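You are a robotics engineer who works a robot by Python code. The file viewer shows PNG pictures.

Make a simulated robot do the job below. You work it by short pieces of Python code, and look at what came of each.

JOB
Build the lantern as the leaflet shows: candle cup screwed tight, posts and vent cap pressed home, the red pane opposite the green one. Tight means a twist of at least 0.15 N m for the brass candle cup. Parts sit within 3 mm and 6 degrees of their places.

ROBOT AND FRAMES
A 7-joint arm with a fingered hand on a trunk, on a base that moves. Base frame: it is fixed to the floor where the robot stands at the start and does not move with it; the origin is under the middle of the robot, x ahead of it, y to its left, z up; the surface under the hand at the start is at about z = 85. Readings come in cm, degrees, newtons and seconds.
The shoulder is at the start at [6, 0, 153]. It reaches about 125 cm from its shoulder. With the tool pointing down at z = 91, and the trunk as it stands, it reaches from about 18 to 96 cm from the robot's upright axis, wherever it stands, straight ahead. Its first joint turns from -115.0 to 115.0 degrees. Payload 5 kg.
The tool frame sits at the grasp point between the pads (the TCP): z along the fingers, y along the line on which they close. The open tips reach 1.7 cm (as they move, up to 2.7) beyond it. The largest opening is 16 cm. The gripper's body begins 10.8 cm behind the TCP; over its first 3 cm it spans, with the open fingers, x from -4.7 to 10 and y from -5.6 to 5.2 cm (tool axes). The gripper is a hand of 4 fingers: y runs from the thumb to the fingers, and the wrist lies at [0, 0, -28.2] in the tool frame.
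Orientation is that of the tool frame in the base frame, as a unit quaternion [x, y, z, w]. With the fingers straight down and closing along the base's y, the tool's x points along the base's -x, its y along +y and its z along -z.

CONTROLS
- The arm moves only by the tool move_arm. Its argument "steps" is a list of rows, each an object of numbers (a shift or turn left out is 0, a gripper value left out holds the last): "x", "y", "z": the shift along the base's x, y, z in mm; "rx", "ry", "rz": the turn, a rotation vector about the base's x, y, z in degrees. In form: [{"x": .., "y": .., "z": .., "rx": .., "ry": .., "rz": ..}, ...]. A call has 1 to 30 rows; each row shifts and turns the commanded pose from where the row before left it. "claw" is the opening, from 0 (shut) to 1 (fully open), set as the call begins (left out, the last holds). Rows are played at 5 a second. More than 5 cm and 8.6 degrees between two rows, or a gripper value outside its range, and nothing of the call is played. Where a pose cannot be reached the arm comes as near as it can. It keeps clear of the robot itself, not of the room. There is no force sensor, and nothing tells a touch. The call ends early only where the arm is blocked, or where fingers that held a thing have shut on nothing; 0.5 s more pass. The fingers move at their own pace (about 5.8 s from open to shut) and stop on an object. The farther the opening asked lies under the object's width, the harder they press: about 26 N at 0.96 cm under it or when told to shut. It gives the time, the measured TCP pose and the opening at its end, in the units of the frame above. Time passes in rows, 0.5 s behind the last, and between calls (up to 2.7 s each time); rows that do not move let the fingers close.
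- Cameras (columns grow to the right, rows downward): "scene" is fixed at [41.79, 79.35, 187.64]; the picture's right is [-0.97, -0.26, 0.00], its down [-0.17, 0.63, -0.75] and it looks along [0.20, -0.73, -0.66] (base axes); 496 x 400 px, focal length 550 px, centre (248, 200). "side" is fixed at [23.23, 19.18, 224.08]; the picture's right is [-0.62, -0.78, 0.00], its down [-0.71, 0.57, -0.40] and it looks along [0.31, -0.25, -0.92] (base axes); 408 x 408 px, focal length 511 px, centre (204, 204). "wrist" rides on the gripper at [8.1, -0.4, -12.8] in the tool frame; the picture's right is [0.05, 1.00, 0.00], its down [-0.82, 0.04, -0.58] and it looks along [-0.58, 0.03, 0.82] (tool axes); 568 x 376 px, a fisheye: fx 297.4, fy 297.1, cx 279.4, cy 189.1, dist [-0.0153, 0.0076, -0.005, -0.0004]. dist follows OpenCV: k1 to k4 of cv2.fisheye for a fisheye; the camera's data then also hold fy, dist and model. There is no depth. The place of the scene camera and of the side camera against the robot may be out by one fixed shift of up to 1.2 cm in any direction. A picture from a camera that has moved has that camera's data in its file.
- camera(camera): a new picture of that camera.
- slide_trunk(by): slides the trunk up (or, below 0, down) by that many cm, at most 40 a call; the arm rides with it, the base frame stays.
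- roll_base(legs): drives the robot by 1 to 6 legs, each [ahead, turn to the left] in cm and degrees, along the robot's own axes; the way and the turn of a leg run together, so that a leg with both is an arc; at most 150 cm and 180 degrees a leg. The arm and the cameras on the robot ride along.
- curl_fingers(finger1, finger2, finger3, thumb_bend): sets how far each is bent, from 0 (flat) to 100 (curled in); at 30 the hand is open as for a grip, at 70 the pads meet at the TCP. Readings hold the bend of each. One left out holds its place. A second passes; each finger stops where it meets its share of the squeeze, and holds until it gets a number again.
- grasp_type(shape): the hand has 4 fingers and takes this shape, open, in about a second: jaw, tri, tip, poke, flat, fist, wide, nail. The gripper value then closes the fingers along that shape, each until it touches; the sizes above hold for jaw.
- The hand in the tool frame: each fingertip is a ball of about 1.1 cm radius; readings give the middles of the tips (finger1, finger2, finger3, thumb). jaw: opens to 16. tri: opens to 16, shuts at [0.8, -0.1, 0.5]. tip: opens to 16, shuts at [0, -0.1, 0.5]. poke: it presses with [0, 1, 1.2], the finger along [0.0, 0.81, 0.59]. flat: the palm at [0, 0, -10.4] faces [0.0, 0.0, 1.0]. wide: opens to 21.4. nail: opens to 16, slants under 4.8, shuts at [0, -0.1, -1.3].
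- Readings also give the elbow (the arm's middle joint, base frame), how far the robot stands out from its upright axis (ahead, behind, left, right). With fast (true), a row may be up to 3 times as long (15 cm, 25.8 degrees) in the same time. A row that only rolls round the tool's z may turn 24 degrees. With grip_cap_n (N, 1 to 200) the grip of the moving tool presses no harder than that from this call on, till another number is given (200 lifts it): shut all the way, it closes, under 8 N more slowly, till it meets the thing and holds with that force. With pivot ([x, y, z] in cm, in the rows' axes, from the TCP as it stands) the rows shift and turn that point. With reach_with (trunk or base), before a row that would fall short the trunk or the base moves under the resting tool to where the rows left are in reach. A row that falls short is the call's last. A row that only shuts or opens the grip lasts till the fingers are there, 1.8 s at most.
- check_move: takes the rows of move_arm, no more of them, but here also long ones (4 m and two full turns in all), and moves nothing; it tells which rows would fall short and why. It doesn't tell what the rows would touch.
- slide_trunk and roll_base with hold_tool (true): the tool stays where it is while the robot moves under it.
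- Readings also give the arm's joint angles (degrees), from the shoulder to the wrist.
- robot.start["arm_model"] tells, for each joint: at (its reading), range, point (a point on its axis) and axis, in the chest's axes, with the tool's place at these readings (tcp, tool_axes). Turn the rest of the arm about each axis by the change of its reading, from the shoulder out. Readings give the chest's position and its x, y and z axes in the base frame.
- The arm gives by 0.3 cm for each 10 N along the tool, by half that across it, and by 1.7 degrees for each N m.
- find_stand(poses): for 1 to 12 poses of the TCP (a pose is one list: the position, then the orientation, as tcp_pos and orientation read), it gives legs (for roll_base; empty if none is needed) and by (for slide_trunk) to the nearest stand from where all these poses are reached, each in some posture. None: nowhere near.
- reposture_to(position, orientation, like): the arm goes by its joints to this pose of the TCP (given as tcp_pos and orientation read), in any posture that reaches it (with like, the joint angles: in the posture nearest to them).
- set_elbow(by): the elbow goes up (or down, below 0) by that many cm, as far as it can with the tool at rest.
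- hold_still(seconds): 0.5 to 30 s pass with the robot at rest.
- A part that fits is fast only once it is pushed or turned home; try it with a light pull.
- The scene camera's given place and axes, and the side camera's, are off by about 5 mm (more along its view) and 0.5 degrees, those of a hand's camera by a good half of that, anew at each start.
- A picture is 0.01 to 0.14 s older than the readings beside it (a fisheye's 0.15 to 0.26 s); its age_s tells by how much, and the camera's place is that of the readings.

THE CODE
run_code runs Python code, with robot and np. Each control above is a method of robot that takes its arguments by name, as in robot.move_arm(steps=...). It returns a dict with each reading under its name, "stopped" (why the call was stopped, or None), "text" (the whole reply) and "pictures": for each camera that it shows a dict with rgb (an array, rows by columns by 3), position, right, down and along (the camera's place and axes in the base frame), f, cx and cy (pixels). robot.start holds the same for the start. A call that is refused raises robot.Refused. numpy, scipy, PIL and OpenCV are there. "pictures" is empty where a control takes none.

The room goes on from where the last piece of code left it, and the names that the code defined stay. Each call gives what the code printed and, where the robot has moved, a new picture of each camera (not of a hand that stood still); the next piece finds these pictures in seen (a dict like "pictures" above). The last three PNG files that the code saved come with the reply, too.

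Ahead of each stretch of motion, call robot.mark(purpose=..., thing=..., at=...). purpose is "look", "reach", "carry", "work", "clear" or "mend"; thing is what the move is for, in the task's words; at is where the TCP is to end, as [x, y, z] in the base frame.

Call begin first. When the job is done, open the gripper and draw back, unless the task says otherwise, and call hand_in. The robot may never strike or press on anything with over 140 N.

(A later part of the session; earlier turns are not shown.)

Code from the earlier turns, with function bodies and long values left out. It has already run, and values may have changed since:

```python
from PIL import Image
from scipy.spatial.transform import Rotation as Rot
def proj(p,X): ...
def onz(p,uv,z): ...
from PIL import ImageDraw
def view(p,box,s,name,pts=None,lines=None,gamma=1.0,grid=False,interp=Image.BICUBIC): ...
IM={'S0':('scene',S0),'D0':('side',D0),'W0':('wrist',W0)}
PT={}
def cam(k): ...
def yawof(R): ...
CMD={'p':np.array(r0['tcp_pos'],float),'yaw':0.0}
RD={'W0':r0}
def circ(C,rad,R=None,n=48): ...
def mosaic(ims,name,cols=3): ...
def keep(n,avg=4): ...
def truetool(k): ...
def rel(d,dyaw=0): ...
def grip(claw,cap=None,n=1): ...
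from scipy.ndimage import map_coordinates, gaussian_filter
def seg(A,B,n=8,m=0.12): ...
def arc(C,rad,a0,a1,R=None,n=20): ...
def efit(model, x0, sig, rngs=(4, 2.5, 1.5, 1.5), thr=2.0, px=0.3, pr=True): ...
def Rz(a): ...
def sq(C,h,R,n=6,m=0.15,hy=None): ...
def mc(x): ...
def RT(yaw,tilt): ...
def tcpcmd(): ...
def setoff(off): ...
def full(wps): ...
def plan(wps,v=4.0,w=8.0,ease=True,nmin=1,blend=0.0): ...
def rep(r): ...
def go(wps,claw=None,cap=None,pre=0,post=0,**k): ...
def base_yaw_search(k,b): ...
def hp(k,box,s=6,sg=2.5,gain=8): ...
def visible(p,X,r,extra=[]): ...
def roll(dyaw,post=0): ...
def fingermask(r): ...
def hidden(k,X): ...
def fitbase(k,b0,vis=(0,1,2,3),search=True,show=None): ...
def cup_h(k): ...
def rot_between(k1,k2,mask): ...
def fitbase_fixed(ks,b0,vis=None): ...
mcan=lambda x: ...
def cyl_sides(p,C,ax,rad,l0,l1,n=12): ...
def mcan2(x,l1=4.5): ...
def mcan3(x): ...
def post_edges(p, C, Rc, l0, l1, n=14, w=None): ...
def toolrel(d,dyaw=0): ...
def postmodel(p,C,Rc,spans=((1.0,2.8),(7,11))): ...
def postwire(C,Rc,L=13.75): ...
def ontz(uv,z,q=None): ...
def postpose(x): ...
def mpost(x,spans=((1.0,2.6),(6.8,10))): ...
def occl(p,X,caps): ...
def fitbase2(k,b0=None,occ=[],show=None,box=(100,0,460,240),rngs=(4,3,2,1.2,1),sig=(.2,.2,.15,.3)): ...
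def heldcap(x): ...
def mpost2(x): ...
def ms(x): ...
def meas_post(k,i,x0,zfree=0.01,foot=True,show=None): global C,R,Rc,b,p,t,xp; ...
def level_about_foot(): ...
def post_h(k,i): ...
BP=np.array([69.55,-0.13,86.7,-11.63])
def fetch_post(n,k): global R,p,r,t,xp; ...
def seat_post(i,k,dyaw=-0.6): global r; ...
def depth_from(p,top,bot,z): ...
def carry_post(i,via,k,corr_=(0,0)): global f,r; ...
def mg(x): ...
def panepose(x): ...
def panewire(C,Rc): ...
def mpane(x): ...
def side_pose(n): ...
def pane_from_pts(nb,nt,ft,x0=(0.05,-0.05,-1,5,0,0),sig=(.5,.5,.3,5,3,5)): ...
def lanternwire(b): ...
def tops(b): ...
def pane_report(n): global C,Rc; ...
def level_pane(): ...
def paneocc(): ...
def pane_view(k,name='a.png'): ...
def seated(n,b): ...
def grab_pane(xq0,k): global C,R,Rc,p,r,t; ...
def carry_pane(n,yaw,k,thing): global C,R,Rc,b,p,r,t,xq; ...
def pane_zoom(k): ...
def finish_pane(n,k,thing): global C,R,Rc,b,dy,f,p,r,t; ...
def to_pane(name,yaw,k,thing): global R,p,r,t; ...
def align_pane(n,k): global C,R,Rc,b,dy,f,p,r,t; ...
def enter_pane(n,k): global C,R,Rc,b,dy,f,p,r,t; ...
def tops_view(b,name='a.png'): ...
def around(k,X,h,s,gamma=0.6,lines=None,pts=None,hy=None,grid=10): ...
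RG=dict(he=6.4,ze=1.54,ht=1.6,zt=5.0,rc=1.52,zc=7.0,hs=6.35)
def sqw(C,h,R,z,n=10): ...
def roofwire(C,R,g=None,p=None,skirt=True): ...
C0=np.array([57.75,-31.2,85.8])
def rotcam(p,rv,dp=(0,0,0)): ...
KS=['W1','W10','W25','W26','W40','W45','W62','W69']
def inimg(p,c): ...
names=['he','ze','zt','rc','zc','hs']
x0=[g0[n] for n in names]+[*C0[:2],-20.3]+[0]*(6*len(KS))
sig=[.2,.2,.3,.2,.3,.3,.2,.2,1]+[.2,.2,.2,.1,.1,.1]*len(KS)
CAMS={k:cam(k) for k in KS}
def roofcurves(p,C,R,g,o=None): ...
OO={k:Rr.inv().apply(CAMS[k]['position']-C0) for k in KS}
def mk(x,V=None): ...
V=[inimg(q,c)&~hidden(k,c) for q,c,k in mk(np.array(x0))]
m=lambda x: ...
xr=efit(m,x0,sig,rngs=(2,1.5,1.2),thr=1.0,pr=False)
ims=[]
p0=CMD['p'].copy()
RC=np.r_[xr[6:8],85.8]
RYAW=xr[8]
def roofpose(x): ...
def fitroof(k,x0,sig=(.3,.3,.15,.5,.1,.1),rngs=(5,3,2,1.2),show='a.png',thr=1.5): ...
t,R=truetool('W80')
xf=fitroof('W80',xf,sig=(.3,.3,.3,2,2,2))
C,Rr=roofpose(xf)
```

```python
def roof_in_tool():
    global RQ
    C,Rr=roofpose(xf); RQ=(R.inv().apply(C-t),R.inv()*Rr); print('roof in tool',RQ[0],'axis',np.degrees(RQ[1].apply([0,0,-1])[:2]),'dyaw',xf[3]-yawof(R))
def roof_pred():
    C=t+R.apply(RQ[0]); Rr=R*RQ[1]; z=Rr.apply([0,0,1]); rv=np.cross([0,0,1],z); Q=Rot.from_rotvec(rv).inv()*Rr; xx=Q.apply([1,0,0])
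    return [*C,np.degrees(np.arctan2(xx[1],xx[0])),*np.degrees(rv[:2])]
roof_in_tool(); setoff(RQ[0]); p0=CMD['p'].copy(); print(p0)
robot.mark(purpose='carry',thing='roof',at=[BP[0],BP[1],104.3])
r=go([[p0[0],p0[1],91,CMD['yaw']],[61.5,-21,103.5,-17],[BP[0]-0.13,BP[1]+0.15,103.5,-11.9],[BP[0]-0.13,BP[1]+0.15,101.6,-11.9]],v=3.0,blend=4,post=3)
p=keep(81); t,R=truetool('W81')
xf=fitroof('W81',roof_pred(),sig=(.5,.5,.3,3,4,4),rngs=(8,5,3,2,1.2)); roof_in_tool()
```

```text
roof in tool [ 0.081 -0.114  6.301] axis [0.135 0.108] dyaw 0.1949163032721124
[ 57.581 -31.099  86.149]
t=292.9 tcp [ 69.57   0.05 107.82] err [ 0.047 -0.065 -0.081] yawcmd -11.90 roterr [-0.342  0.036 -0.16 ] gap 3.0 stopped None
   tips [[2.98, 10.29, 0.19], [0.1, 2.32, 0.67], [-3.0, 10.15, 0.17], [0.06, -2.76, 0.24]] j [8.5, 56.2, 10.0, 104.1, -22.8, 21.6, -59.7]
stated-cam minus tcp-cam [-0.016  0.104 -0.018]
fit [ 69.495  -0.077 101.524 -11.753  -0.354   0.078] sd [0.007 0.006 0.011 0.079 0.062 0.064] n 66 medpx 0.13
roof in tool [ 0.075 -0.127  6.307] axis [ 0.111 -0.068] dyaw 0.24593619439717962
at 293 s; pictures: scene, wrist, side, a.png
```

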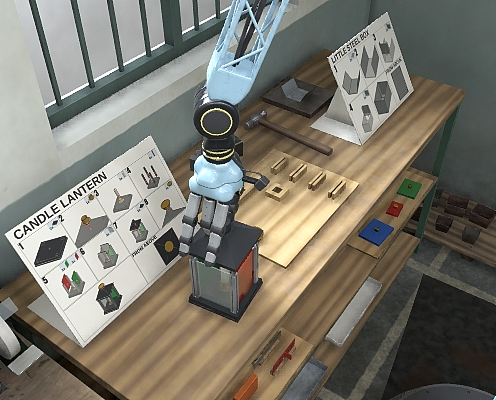

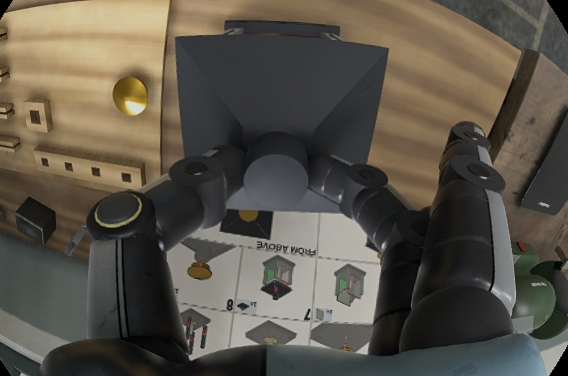

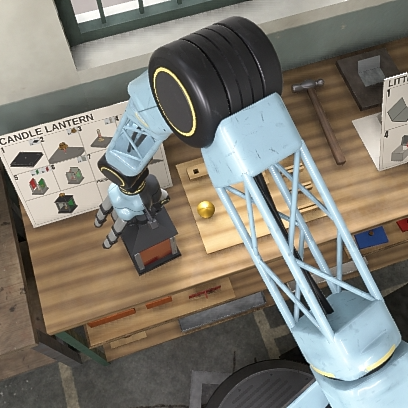

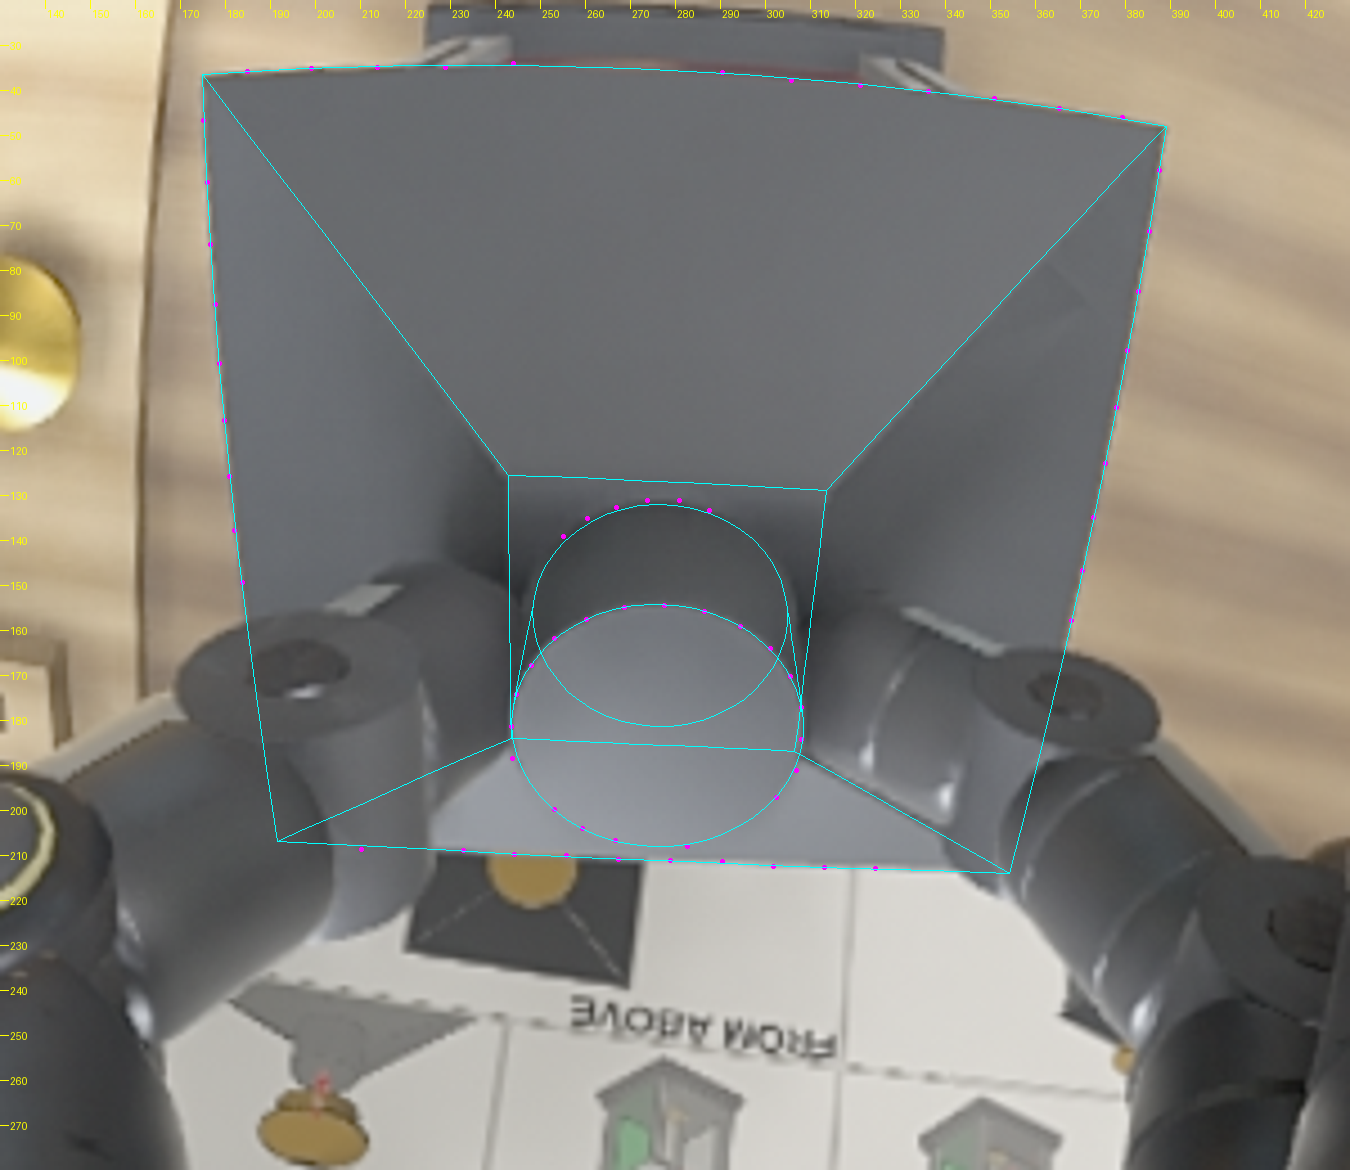

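```python
def fitbase3(k,show='a.png'):
    p=cam(k)
    def m(x):
        Rb=Rz(x[3]); P=lambda *a:x[:3]+Rb.apply(a)
        return [(p,seg(P(-6.39,-6.39,-1.6),P(-6.39,6.39,-1.6),24,0.04),0),(p,seg(P(-6.3,-6.39,0),P(-5.7,-6.39,0),5,0),0),(p,seg(P(-6.3,6.39,0),P(-5.7,6.39,0),5,0),0)]
    b=efit(m,BP,(.3,.3,.1,.5),rngs=(4,2,1.5))
    if show: view(p,(205,5,365,65),9,show,gamma=0.6,grid=10,lines=lanternwire(b),pts=[u for e in efit.E for u in e[0][e[2]]])
    return b
b=fitbase3('W81'); print('roof-base',xf[:4]-b)
# calibrate this estimator on pictures where the whole lantern was visible
for k in ('W76','W77'):
    b3=fitbase3(k,None); b2=fitbase2(k); print(k,b3-b2)
```

```text
fit [ 69.302  -0.031  86.714 -11.706] sd [0.01  0.019 0.062 0.129] n 34 medpx 0.14
roof-base [ 0.193 -0.046 14.809 -0.047]
fit [ 69.419  -0.003  86.852 -11.584] sd [0.01  0.02  0.081 0.143] n 34 medpx 0.11
base fit [ 69.604  -0.093  86.69  -11.627] sd [0.022 0.015 0.123 0.3  ] n 24 medpx 0.01
W76 [-0.185  0.09   0.163  0.043]
fit [ 69.393  -0.03   86.818 -11.522] sd [0.013 0.022 0.128 0.14 ] n 34 medpx 0.13
base fit [ 69.588  -0.148  86.72  -11.632] sd [0.023 0.016 0.12  0.3  ] n 24 medpx 0.01
W77 [-0.195  0.118  0.099  0.111]
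at 293 s; pictures: a.png
```

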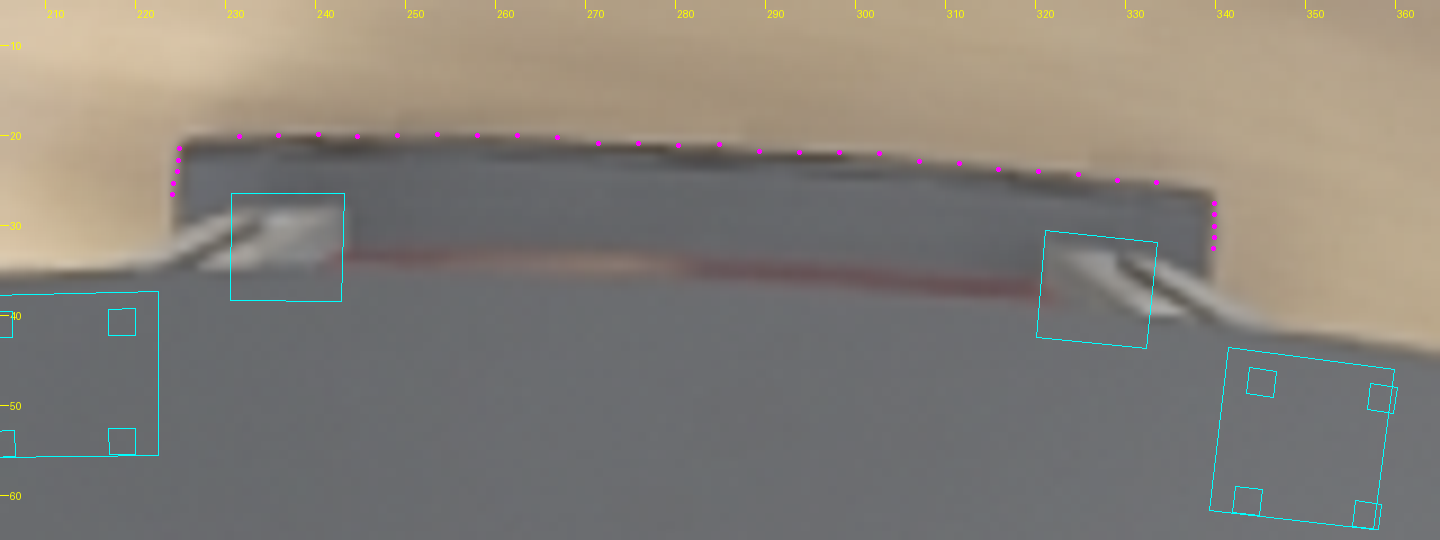

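```python
r=go([rel((0,-0.02,99.8-xf[2]),0.0)+[-0.3,0]],v=1.0)
r=go([rel((0,0,98.45-99.8),0.0)],v=0.4,post=2)
p=keep(82); t,R=truetool('W82')
xf=fitroof('W82',roof_pred(),sig=(.5,.5,.3,3,4,4),rngs=(8,5,3,2,1.2),show='b.png'); roof_in_tool()
b=fitbase3('W82'); print('roof-base',xf[:4]-b-[0.19,-0.06,0,0])
view(cam('S82'),(175,200,285,330),8,'c.png',gamma=0.7)
```

```text
t=294.5 tcp [ 69.66   0.03 106.12] err [ 0.144 -0.032 -0.058] yawcmd -11.90 roterr [-0.156  0.277  0.308] gap 3.0 stopped None
   tips [[2.98, 10.29, 0.19], [0.1, 2.32, 0.67], [-3.0, 10.15, 0.17], [0.06, -2.76, 0.24]] j [8.9, 58.0, 10.1, 103.4, -23.2, 20.8, -60.2]
t=296.2 tcp [ 69.64   0.07 104.71] err [ 0.124  0.008 -0.118] yawcmd -11.90 roterr [-0.156  0.277  0.308] gap 3.0 stopped None
   tips [[2.98, 10.29, 0.19], [0.1, 2.32, 0.67], [-3.0, 10.15, 0.17], [0.06, -2.76, 0.24]] j [8.6, 59.4, 9.7, 102.7, -23.4, 20.0, -60.0]
stated-cam minus tcp-cam [-0.247 -0.083 -0.013]
fit [ 69.588  -0.029  98.407 -11.456   0.119  -0.272] sd [0.007 0.006 0.01  0.074 0.059 0.057] n 68 medpx 0.07
roof in tool [ 0.013 -0.114  6.306] axis [-0.457  0.091] dyaw 0.13842758184372173
fit [ 69.381   0.031  86.688 -11.733] sd [0.009 0.017 0.051 0.117] n 34 medpx 0.11
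roof-base [ 0.017  0.    11.72   0.276]
at 296 s; pictures: scene, wrist, side, b.png, a.png, c.png
```

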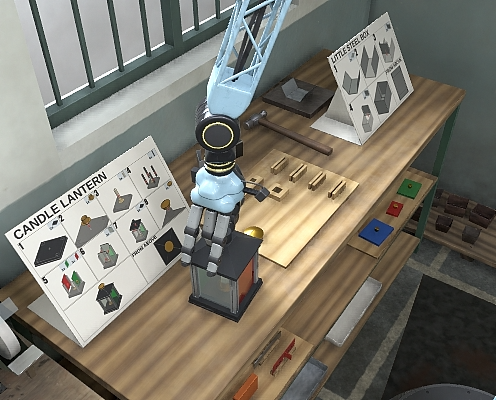

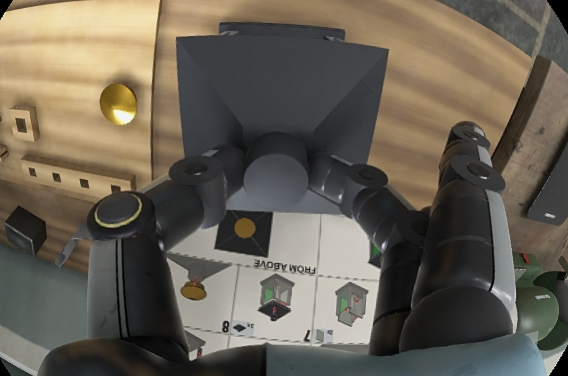

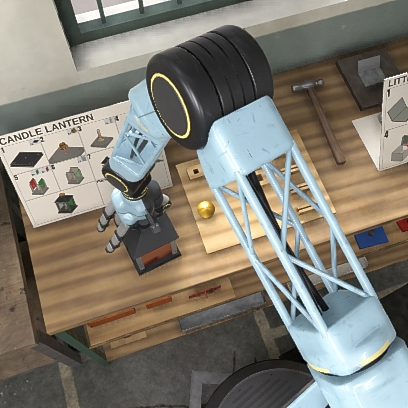

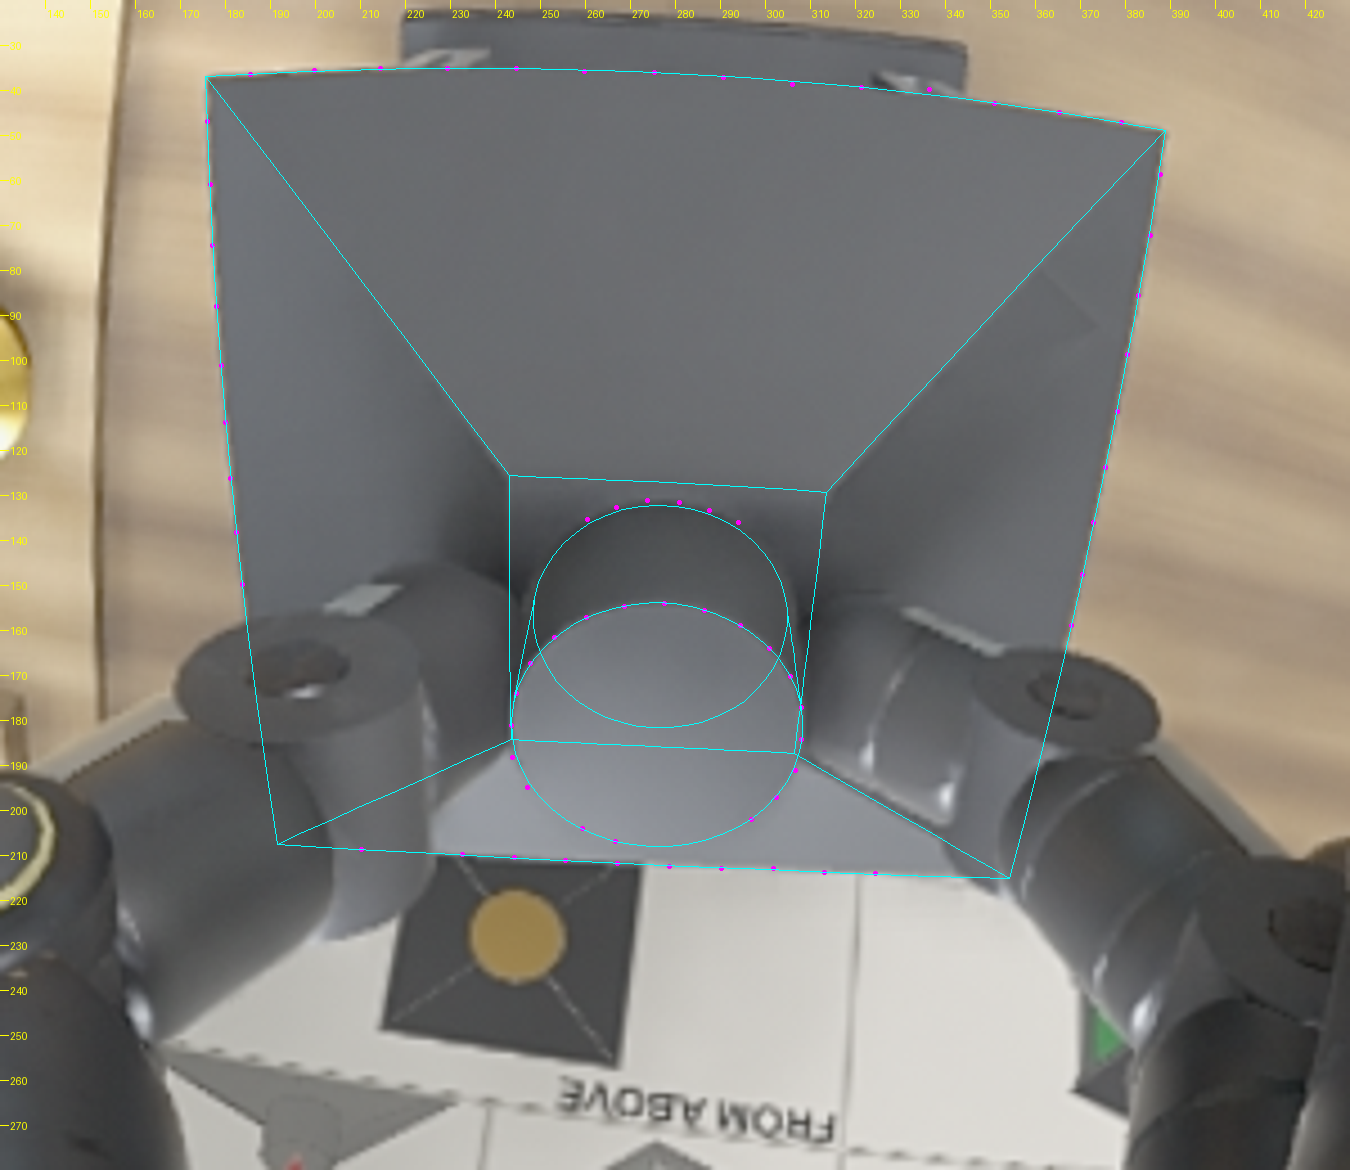

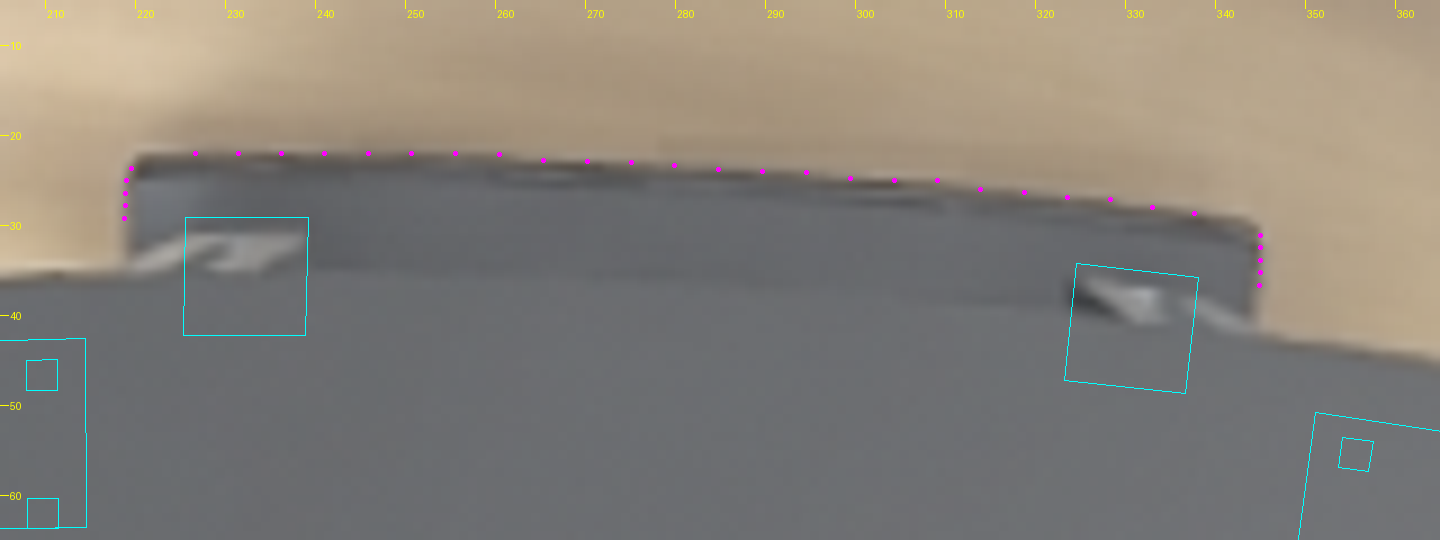

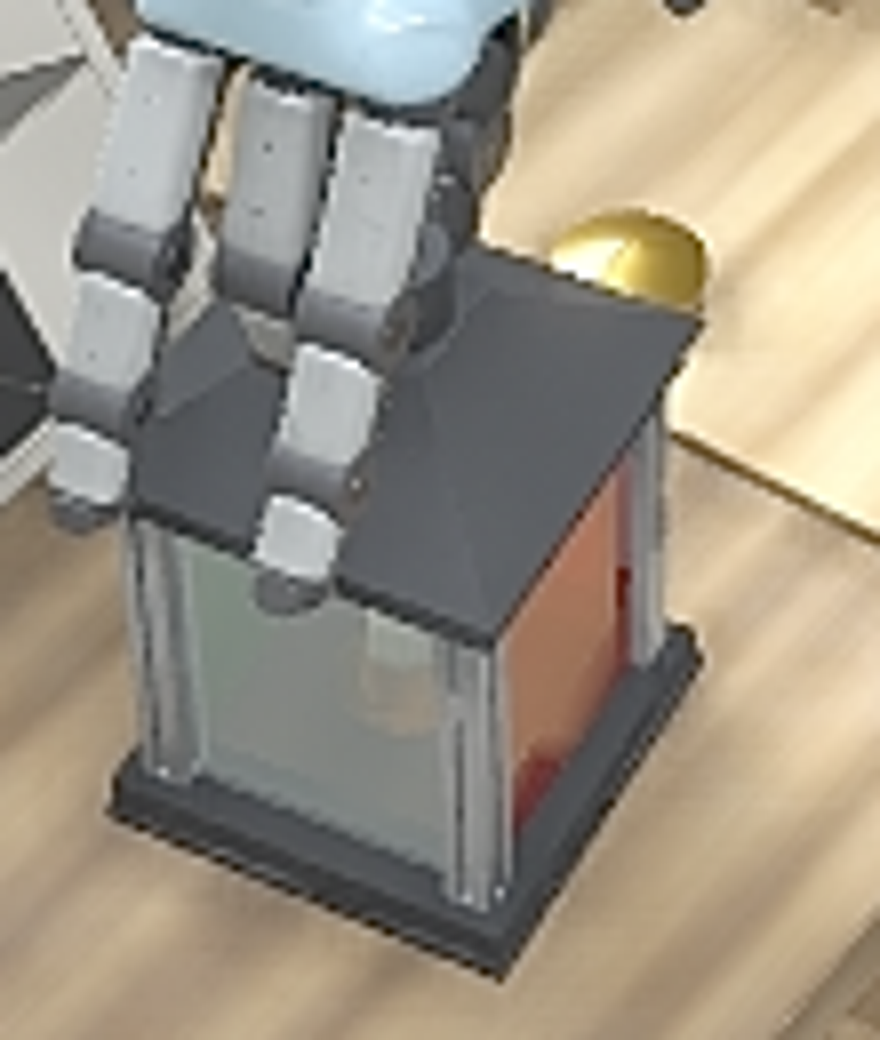

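```python
r=go([rel((0,0,-0.7),-0.1)],v=0.35,post=2)
p=keep(83); t,R=truetool('W83')
xf=fitroof('W83',roof_pred(),sig=(.5,.5,.3,3,4,4),rngs=(8,5,3,2,1.2),show=None); roof_in_tool()
b=fitbase3('W83',None); print('roof-base',xf[:4]-b-[0.19,-0.06,0,0])
view(cam('S83'),(175,200,285,330),8,'c.png',gamma=0.7)
XC=np.array(PT['caprim']); L=[]
for k in IM:
    if k.startswith('W'):
        p_=cam(k); uv=np.ravel(proj(p_,XC)); o=p_['position']-XC
        if 10<uv[0]<558 and 10<uv[1]<340 and k in RD and not hidden(k,XC)[0]: L.append(k); print(k,uv.round(),'dist %.1f elev %.0f'%(np.linalg.norm(o),np.degrees(np.arcsin(o[2]/np.linalg.norm(o)))))
```

```text
t=297.7 tcp [ 69.65  -0.1  104.19] err [ 0.134 -0.162  0.062] yawcmd -12.00 roterr [-0.192 -0.064  0.066] gap 3.07 stopped None
   tips [[2.98, 10.29, 0.19], [0.0, 2.26, 0.51], [-3.0, 10.15, 0.17], [0.06, -2.76, 0.24]] j [8.5, 59.8, 9.5, 102.5, -23.4, 19.6, -59.7]
stated-cam minus tcp-cam [-0.057  0.132  0.155]
fit [ 69.603  -0.174  97.943 -11.569  -0.025  -0.282] sd [0.007 0.006 0.011 0.087 0.065 0.061] n 68 medpx 0.17
roof in tool [ 0.043 -0.121  6.248] axis [-0.172 -0.128] dyaw 0.26866410817477515
fit [ 69.435  -0.107  86.461 -11.625] sd [0.009 0.017 0.06  0.115] n 34 medpx 0.12
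roof-base [-0.022 -0.006 11.482  0.056]
W1 [323. 198.] dist 44.0 elev 53
W5 [210.  79.] dist 16.9 elev 71
W6 [199.  79.] dist 15.6 elev 70
W12 [528.  24.] dist 22.8 elev 43
W16 [205. 308.] dist 30.9 elev 30
W17 [539.  91.] dist 24.3 elev 40
W23 [ 20. 109.] dist 24.7 elev 39
W25 [446. 143.] dist 34.1 elev 50
W28 [75. 84.] dist 29.6 elev 50
W29 [51. 94.] dist 27.2 elev 45
W30 [50. 98.] dist 27.1 elev 45
W31 [405. 115.] dist 31.6 elev 60
W32 [423. 142.] dist 26.4 elev 54
W33 [422. 140.] dist 26.5 elev 54
W34 [43. 86.] dist 33.9 elev 44
W35 [28. 96.] dist 32.4 elev 44
W36 [ 18. 103.] dist 31.5 elev 41
W37 [ 16. 104.] dist 31.4 elev 41
W38 [ 20. 102.] dist 31.6 elev 42
W39 [ 21. 100.] dist 31.9 elev 42
W40 [405. 193.] dist 28.9 elev 48
W41 [ 55. 180.] dist 35.8 elev 39
W42 [ 49. 192.] dist 34.8 elev 37
W43 [ 48. 191.] dist 34.7 elev 37
W44 [ 52. 187.] dist 35.2 elev 38
W46 [110.  81.] dist 26.9 elev 58
W47 [99. 89.] dist 24.9 elev 56
W48 [98. 89.] dist 24.6 elev 56
W49 [103.  86.] dist 25.7 elev 56
W50 [378. 268.] dist 35.6 elev 37
W51 [129. 180.] dist 30.3 elev 48
W60 [236. 251.] dist 36.9 elev 43
W61 [235. 261.] dist 35.7 elev 41
W62 [242. 290.] dist 44.8 elev 35
W63 [244. 310.] dist 43.1 elev 31
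W67 [198. 291.] dist 45.5 elev 35
W68 [199. 312.] dist 43.7 elev 31
W69 [366.  64.] dist 40.1 elev 66
W70 [371.  66.] dist 40.0 elev 65
W71 [374.  70.] dist 38.5 elev 64
W72 [419.  97.] dist 28.8 elev 54
W75 [85. 97.] dist 43.8 elev 56
W76 [ 84. 100.] dist 43.8 elev 56
W77 [ 77. 104.] dist 42.4 elev 55
W78 [ 31. 146.] dist 33.8 elev 43
W79 [435. 188.] dist 29.1 elev 45
W80 [449. 205.] dist 27.1 elev 41
W81 [130.  96.] dist 39.9 elev 57
W82 [117. 105.] dist 37.2 elev 55
W83 [116. 106.] dist 36.7 elev 55
at 298 s; pictures: scene, wrist, side, c.png
```

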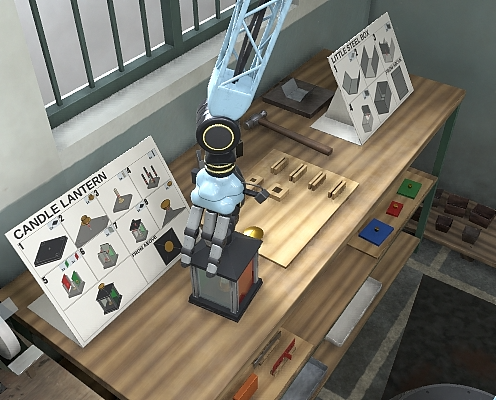

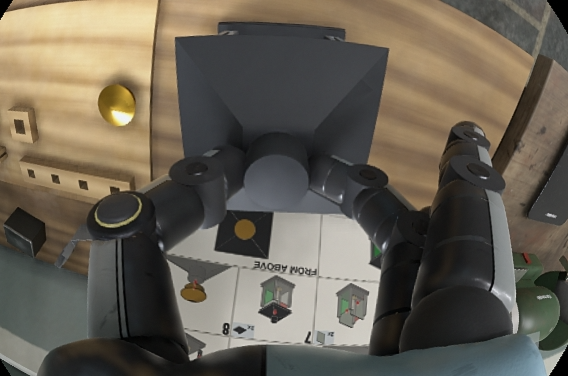

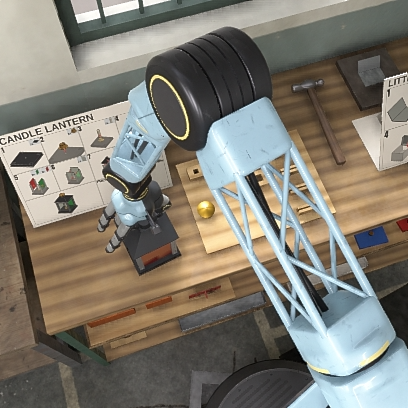

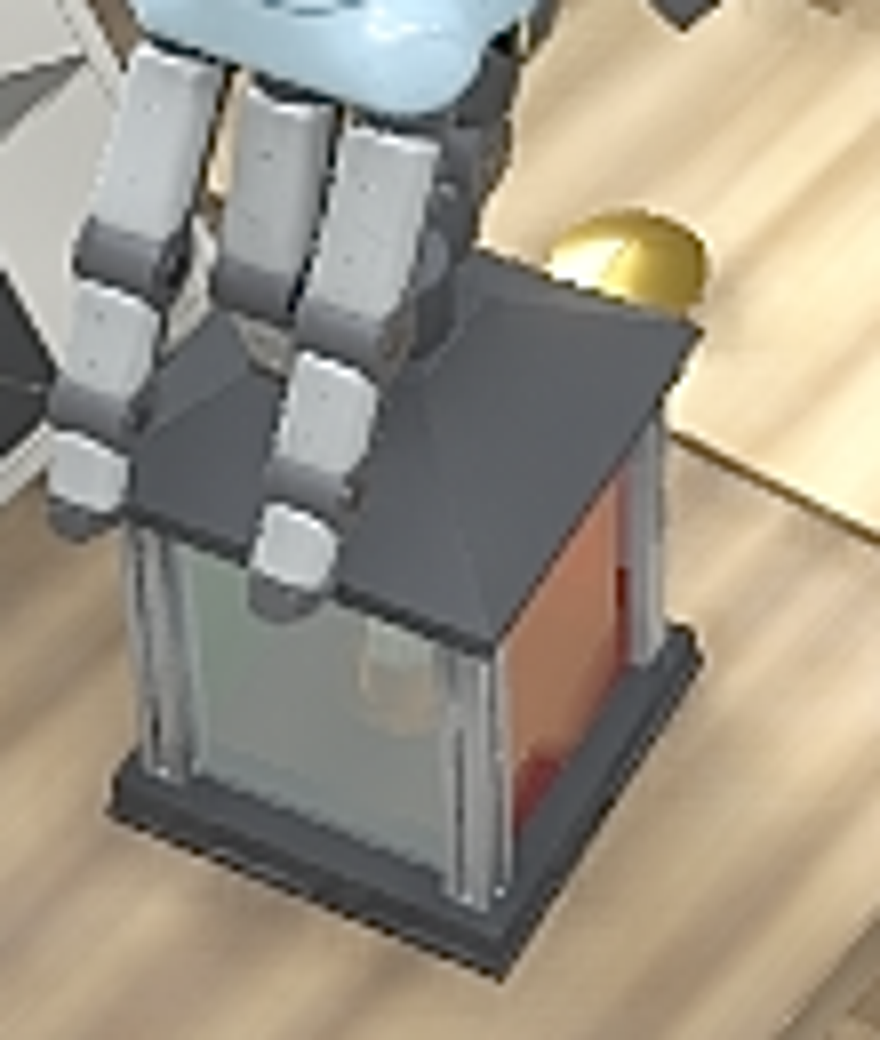

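```python
def upright(k,X,half=4.0,n=380,gamma=0.9,lines=None,p_=None):
    # virtual pinhole view looking at X with base z up
    p_=cam(k) if p_ is None else p_; X=np.array(X,float); a=X-p_['position']; D=np.linalg.norm(a); a/=D; rt=np.cross(a,[0,0,1]); rt/=np.linalg.norm(rt); dn=np.cross(a,rt)
    g=(np.arange(n)+0.5)/n*2*half-half; G=X+g[None,:,None]*rt+g[:,None,None]*dn; U=proj(p_,G.reshape(-1,3)).reshape(n,n,2)-0.5
    rgb=np.stack([map_coordinates(np.asarray(p_['rgb'],float)[...,c],[U[...,1],U[...,0]],order=3) for c in range(3)],-1).clip(0,255)
    im=Image.fromarray((255*(rgb/255)**gamma).astype(np.uint8)); d=ImageDraw.Draw(im); d.text((3,3),'%s el %.0f'%(k,-np.degrees(np.arcsin(a[2]))),fill=(255,0,0))
    for L in lines or []:
        v=np.array(L)-p_['position']; s=D/(v@a); d.line([((u+half)/2/half*n,(w+half)/2/half*n) for u,w in zip((v@rt)*s,(v@dn)*s)],fill=(0,255,255))
    return im
mosaic([upright(k,XC) for k in ('W5','W12','W16','W17','W23','W36','W42','W50','W63','W68','W80','W78')],'a.png',cols=4)
view(cam('W82'),(165,250,245,320),12,'b.png',gamma=0.8).rotate(180).save('b.png')
```

```text
at 298 s; pictures: a.png, b.png
```

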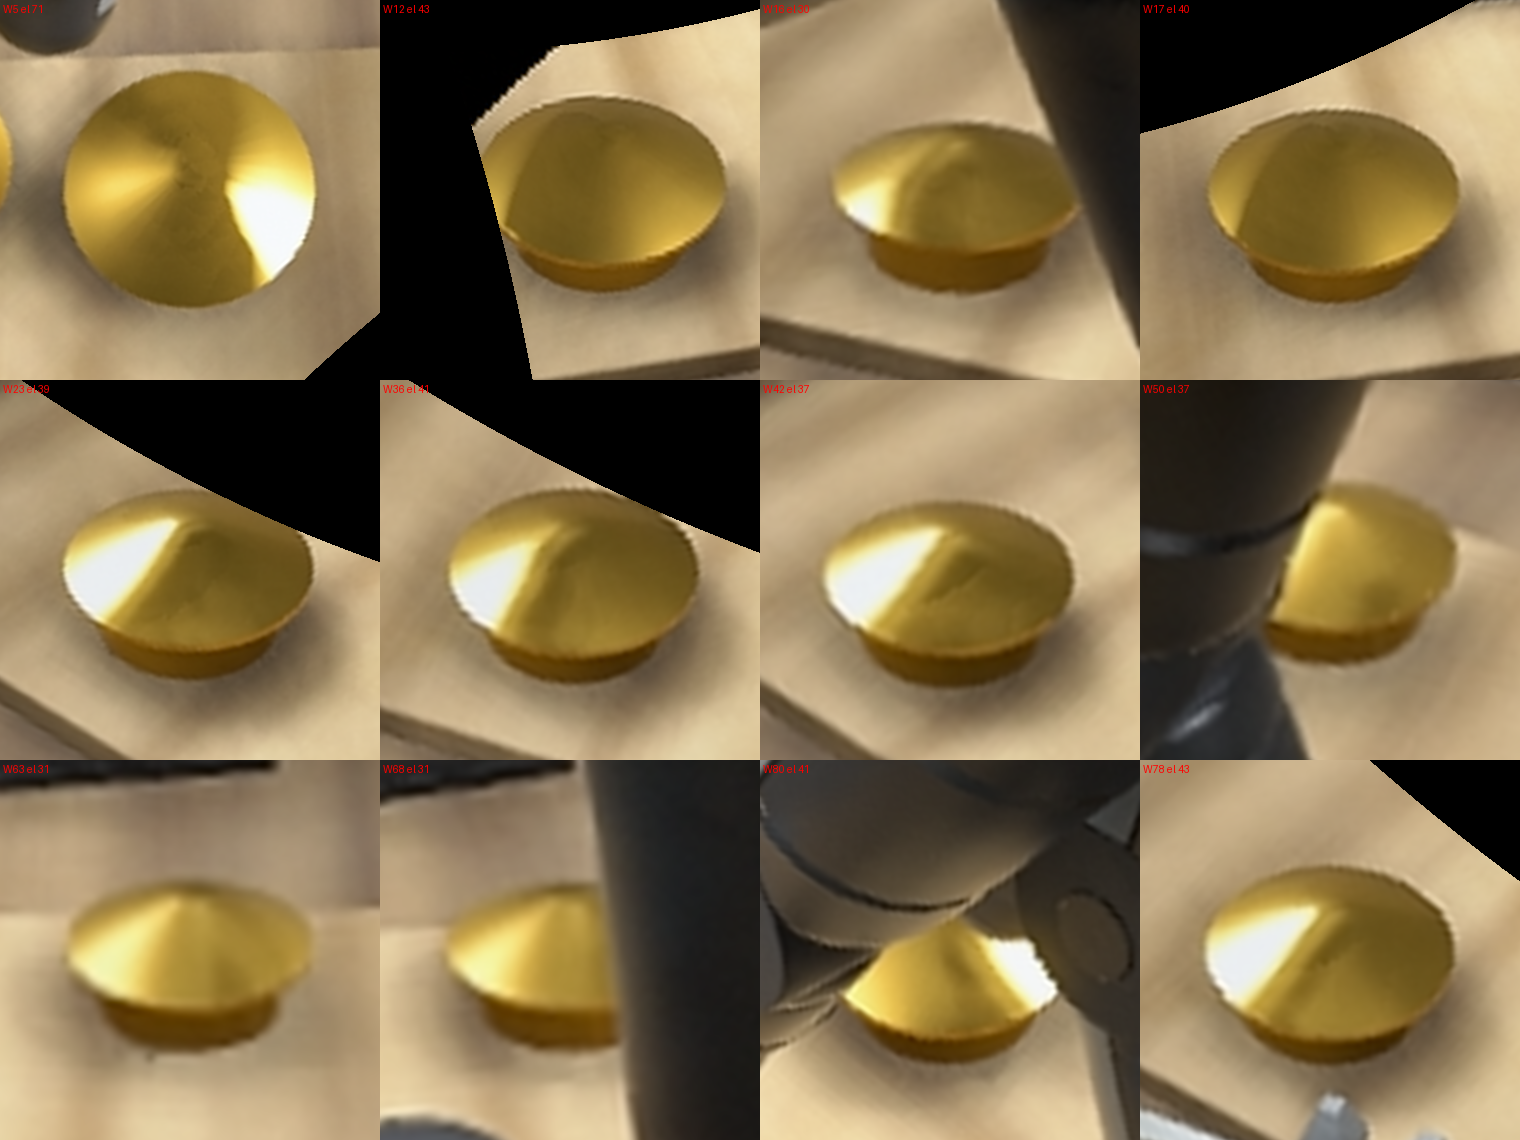

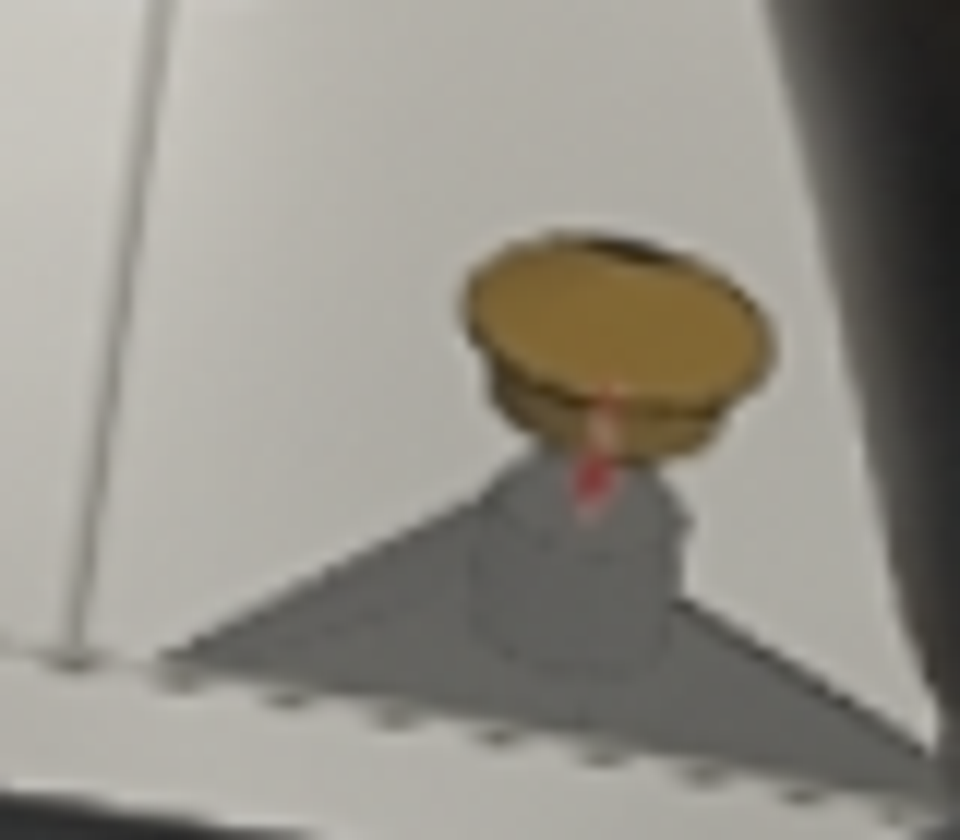

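```python
KS=['W5','W6','W17','W23','W31','W33','W36','W42','W47','W51','W61','W63','W72','W78','W83']
CAMS={k:cam(k) for k in KS}
for k in KS:
    if 'sm' not in CAMS[k]: CAMS[k]['sm']=gaussian_filter(np.asarray(CAMS[k]['rgb'],float),(0.6,0.6,0))
def mk(x):
    out=[]
    for j,k in enumerate(KS):
        q=rotcam(CAMS[k],[0,0,0],x[5+3*j:8+3*j]); o=CAMS[k]['position']-XC; az=np.degrees(np.arctan2(o[1],o[0])); el=np.degrees(np.arcsin(o[2]/np.linalg.norm(o)))
        out+=[(q,arc([x[0],x[1],85.8+x[2]],x[3],az+(50 if el<52 else 0),az+(310 if el<52 else 350),None,24),k)]
        if el<46: out+=[(q,arc([x[0],x[1],85.8],x[4],az-(65 if el<38 else 45),az+(65 if el<38 else 45),None,14),k)]
    return out
x0=np.array([XC[0],XC[1],1.4,2.6,1.95]+[0]*(3*len(KS))); sig=[.3,.3,.3,.3,.3]+[.12]*(3*len(KS))
V=[inimg(q,c)&~hidden(k,c) for q,c,k in mk(x0)]
m=lambda x:[(q,c[v],0) for (q,c,k),v in zip(mk(x),V) if v.sum()>=3]
xc=efit(m,x0,sig,rngs=(3,2,1.2),thr=1.5,pr=False); print(xc[:5]); print(xc[5:].reshape(-1,3))
CG=dict(zr=xc[2],rr=xc[3],rs=xc[4],za=xc[2]+1.1)
def capwire(C,R,p=None):
    C=np.array(C,float); ax=R.apply([0,0,1]); L=[circ(C+ax*CG['zr'],CG['rr'],R),circ(C,CG['rs'],R),circ(C+ax*CG['za'],0.3,R)]
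    if p is not None: L+=cyl_sides(p,C,ax,CG['rs'],0,CG['zr'])
    return L
ims=[]
for j,k in enumerate(KS):
    q=rotcam(CAMS[k],[0,0,0],xc[5+3*j:8+3*j]); ims.append(upright(k,XC,p_=q,lines=capwire([xc[0],xc[1],85.8],Rz(0),q)))
mosaic(ims,'a.png',cols=4)
```

```text
[ 67.768 -18.933   1.578   2.597   1.929]
[[-0.027  0.04  -0.026]
 [ 0.095 -0.034 -0.022]
 [-0.017 -0.063 -0.053]
 [-0.021  0.048 -0.035]
 [-0.066  0.117 -0.109]
 [-0.051 -0.01  -0.217]
 [ 0.084  0.009  0.029]
 [ 0.052 -0.054  0.146]
 [-0.017  0.015  0.066]
 [-0.01  -0.069  0.033]
 [ 0.044  0.076 -0.022]
 [-0.06  -0.026  0.076]
 [ 0.018 -0.037 -0.12 ]
 [ 0.011  0.025  0.056]
 [-0.01  -0.024  0.11 ]]
at 298 s; pictures: a.png
```

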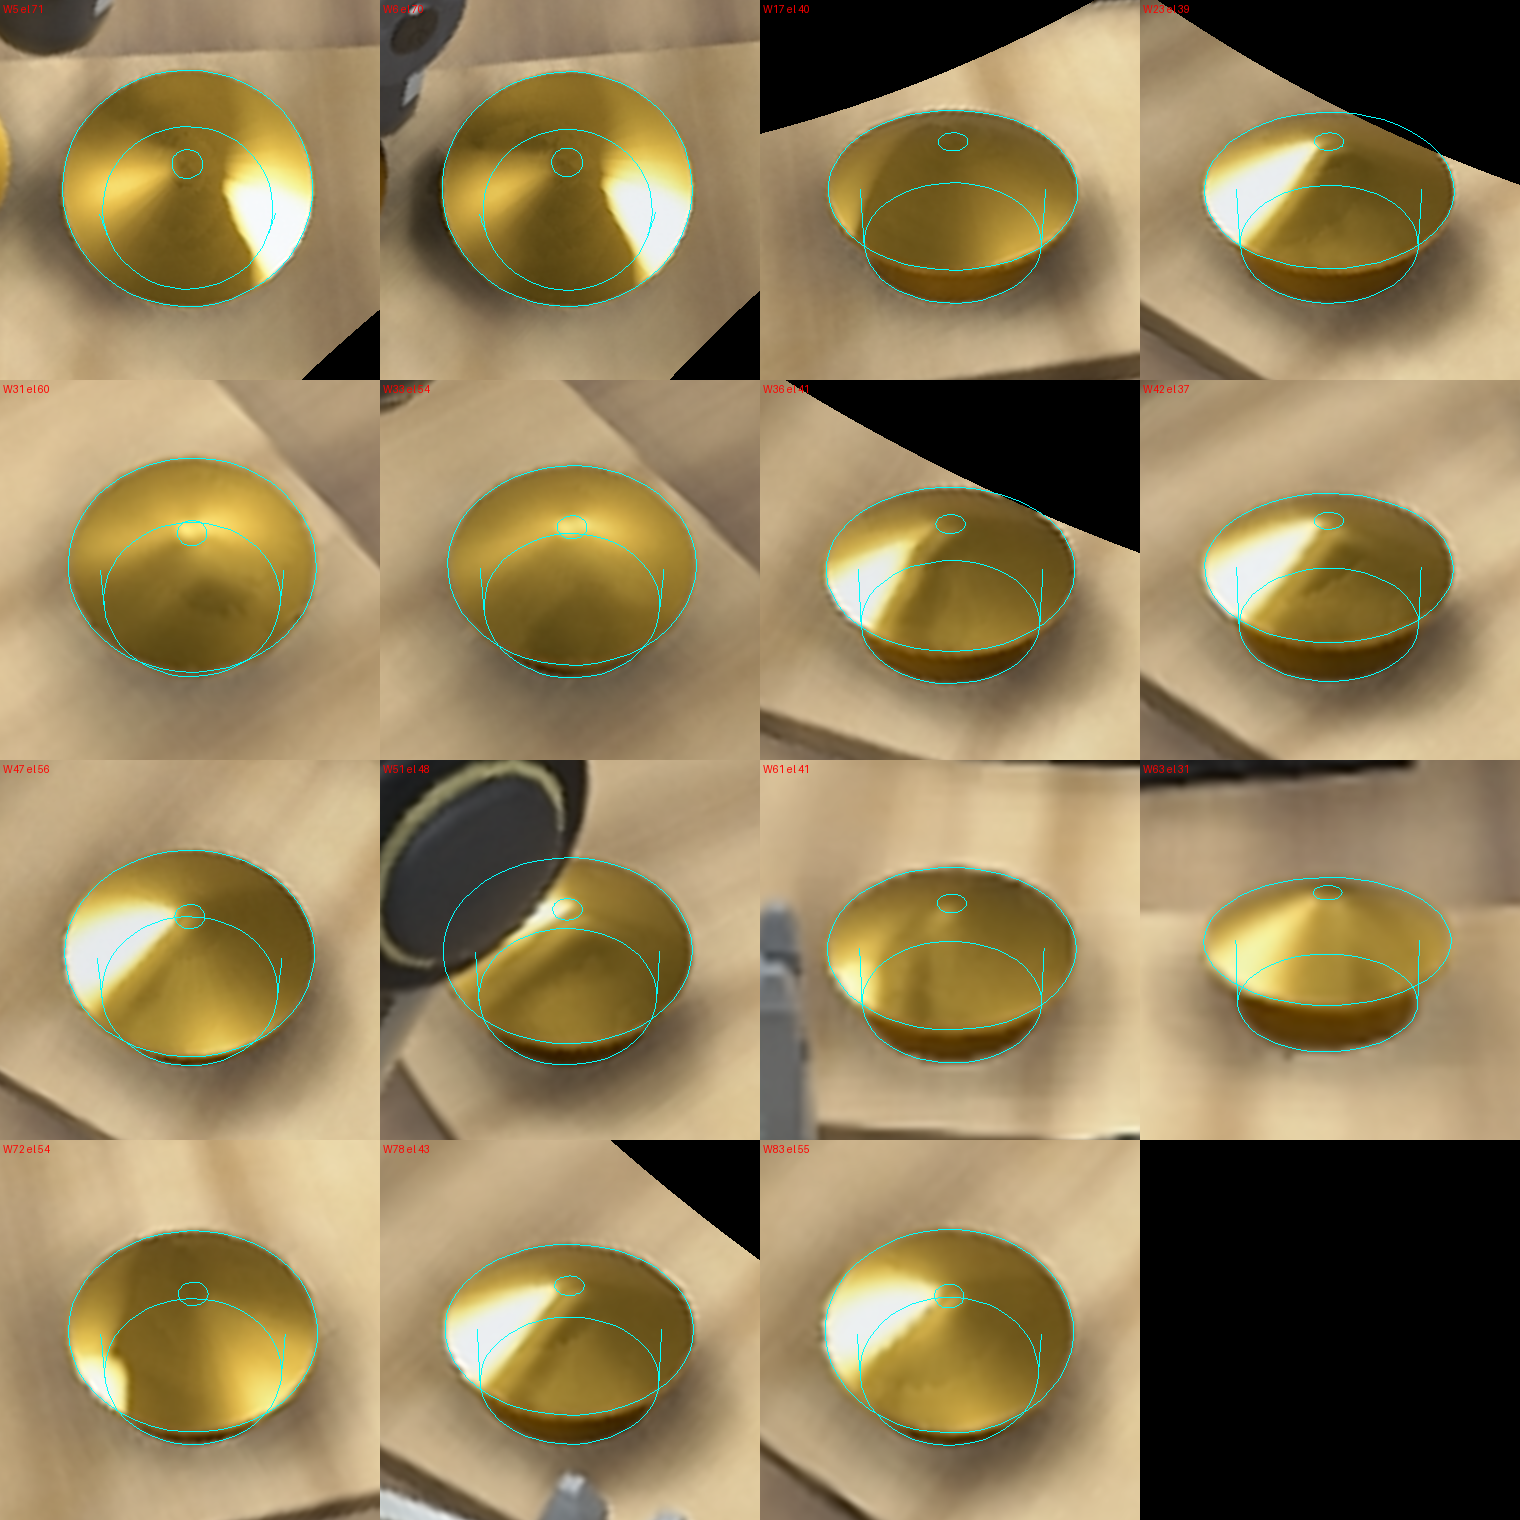

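```python
print('rack', [onz(cam('W83'),uv,87.5).round(1) for uv in ((20,165),(135,190))], 'candle holder',onz(cam('W83'),(38,140),86.0).round(1))
CC=np.array([xc[0],xc[1],85.8])
setoff([0,0,0]); p0=CMD['p'].copy()
WP=[[p0[0],p0[1],108.7,-8,-0.5,0],[CC[0]-0.1,CC[1]+0.12,108.0,42,-2,0],[CC[0]-0.1,CC[1]+0.12,101,55,-2.8,0],[CC[0]-0.1,CC[1]+0.12,91.0,55,-2.8,0]]
rows=plan(WP,blend=3)
def lant_dist(X):
    q=Rz(-BP[3]).apply(X-np.array(BP[:3])); h=np.max(np.abs(q[:,:2]),1); z=X[:,2]
    prof=np.vstack([seg([6.5,85],[6.5,99.3],30,0),seg([6.5,99.3],[1.9,102.5],20,0),seg([1.6,102.5],[1.6,105],10,0),seg([1.6,105],[0,105],8,0)])
    return np.min(np.hypot(h[:,None]-prof[:,0],z[:,None]-prof[:,1]),1)
H=np.vstack([seg([s*3,12.5,-1.5],[s*3,6,-10],8,0) for s in (1,-1)]+[seg([s*3,9.4,0.5],[s*3,8.5,-5],5,0) for s in (1,-1)]+[[[0,3.5,.6],[0,-3.7,.4],[0,4.7,.6],[0,-4.9,.4],[10,0,-12]]])
T=tcpcmd().copy(); Q=RT(CMD['yaw'],CMD['tilt'])
for w in rows:
    T=T+np.array([w['x'],w['y'],w['z']])/10; Q=Rot.from_rotvec(np.radians([w['rx'],w['ry'],w['rz']]))*Q
    print(T.round(1),round(yawof(Q)),'clear %.1f'%(lant_dist(T+Q.apply(H)).min()-1.3))
print(robot.check_move(steps=rows)['text'][:300])
```

```text
rack [array([ 71.4, -41.7,  87.5]), array([ 79.4, -21. ,  87.5])] candle holder [ 69.  -36.1  86. ]
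[ 69.5   0.1 105.2] -11 clear 0.6
[ 69.5  -0.3 107.7] -8 clear 1.4
[ 69.2  -2.9 108.6] 0 clear 1.7
[ 68.9  -5.7 108.5] 7 clear 1.7
[ 68.7  -8.6 108.4] 15 clear 1.8
[ 68.4 -11.5 108.3] 23 clear 1.7
[ 68.1 -14.3 108.2] 30 clear 3.3
[ 67.8 -17.1 107.9] 38 clear 5.6
[ 67.7 -18.7 106. ] 45 clear 6.6
[ 67.7 -18.8 102.3] 52 clear 4.8
[ 67.7 -18.8  98.5] 55 clear 3.4
[ 67.7 -18.8  94.7] 55 clear 3.2
[ 67.7 -18.8  92.1] 55 clear 3.2
[ 67.7 -18.8  91. ] 55 clear 3.2
every row is in reach
fingertips at the last pose, as now bent (base frame): [[57.5, -15.5, 91.1], [65.8, -17.6, 90.5], [61.1, -10.7, 91.1], [69.9, -20.4, 90.4]]
at 298 s; pictures: scene, wrist, side
```

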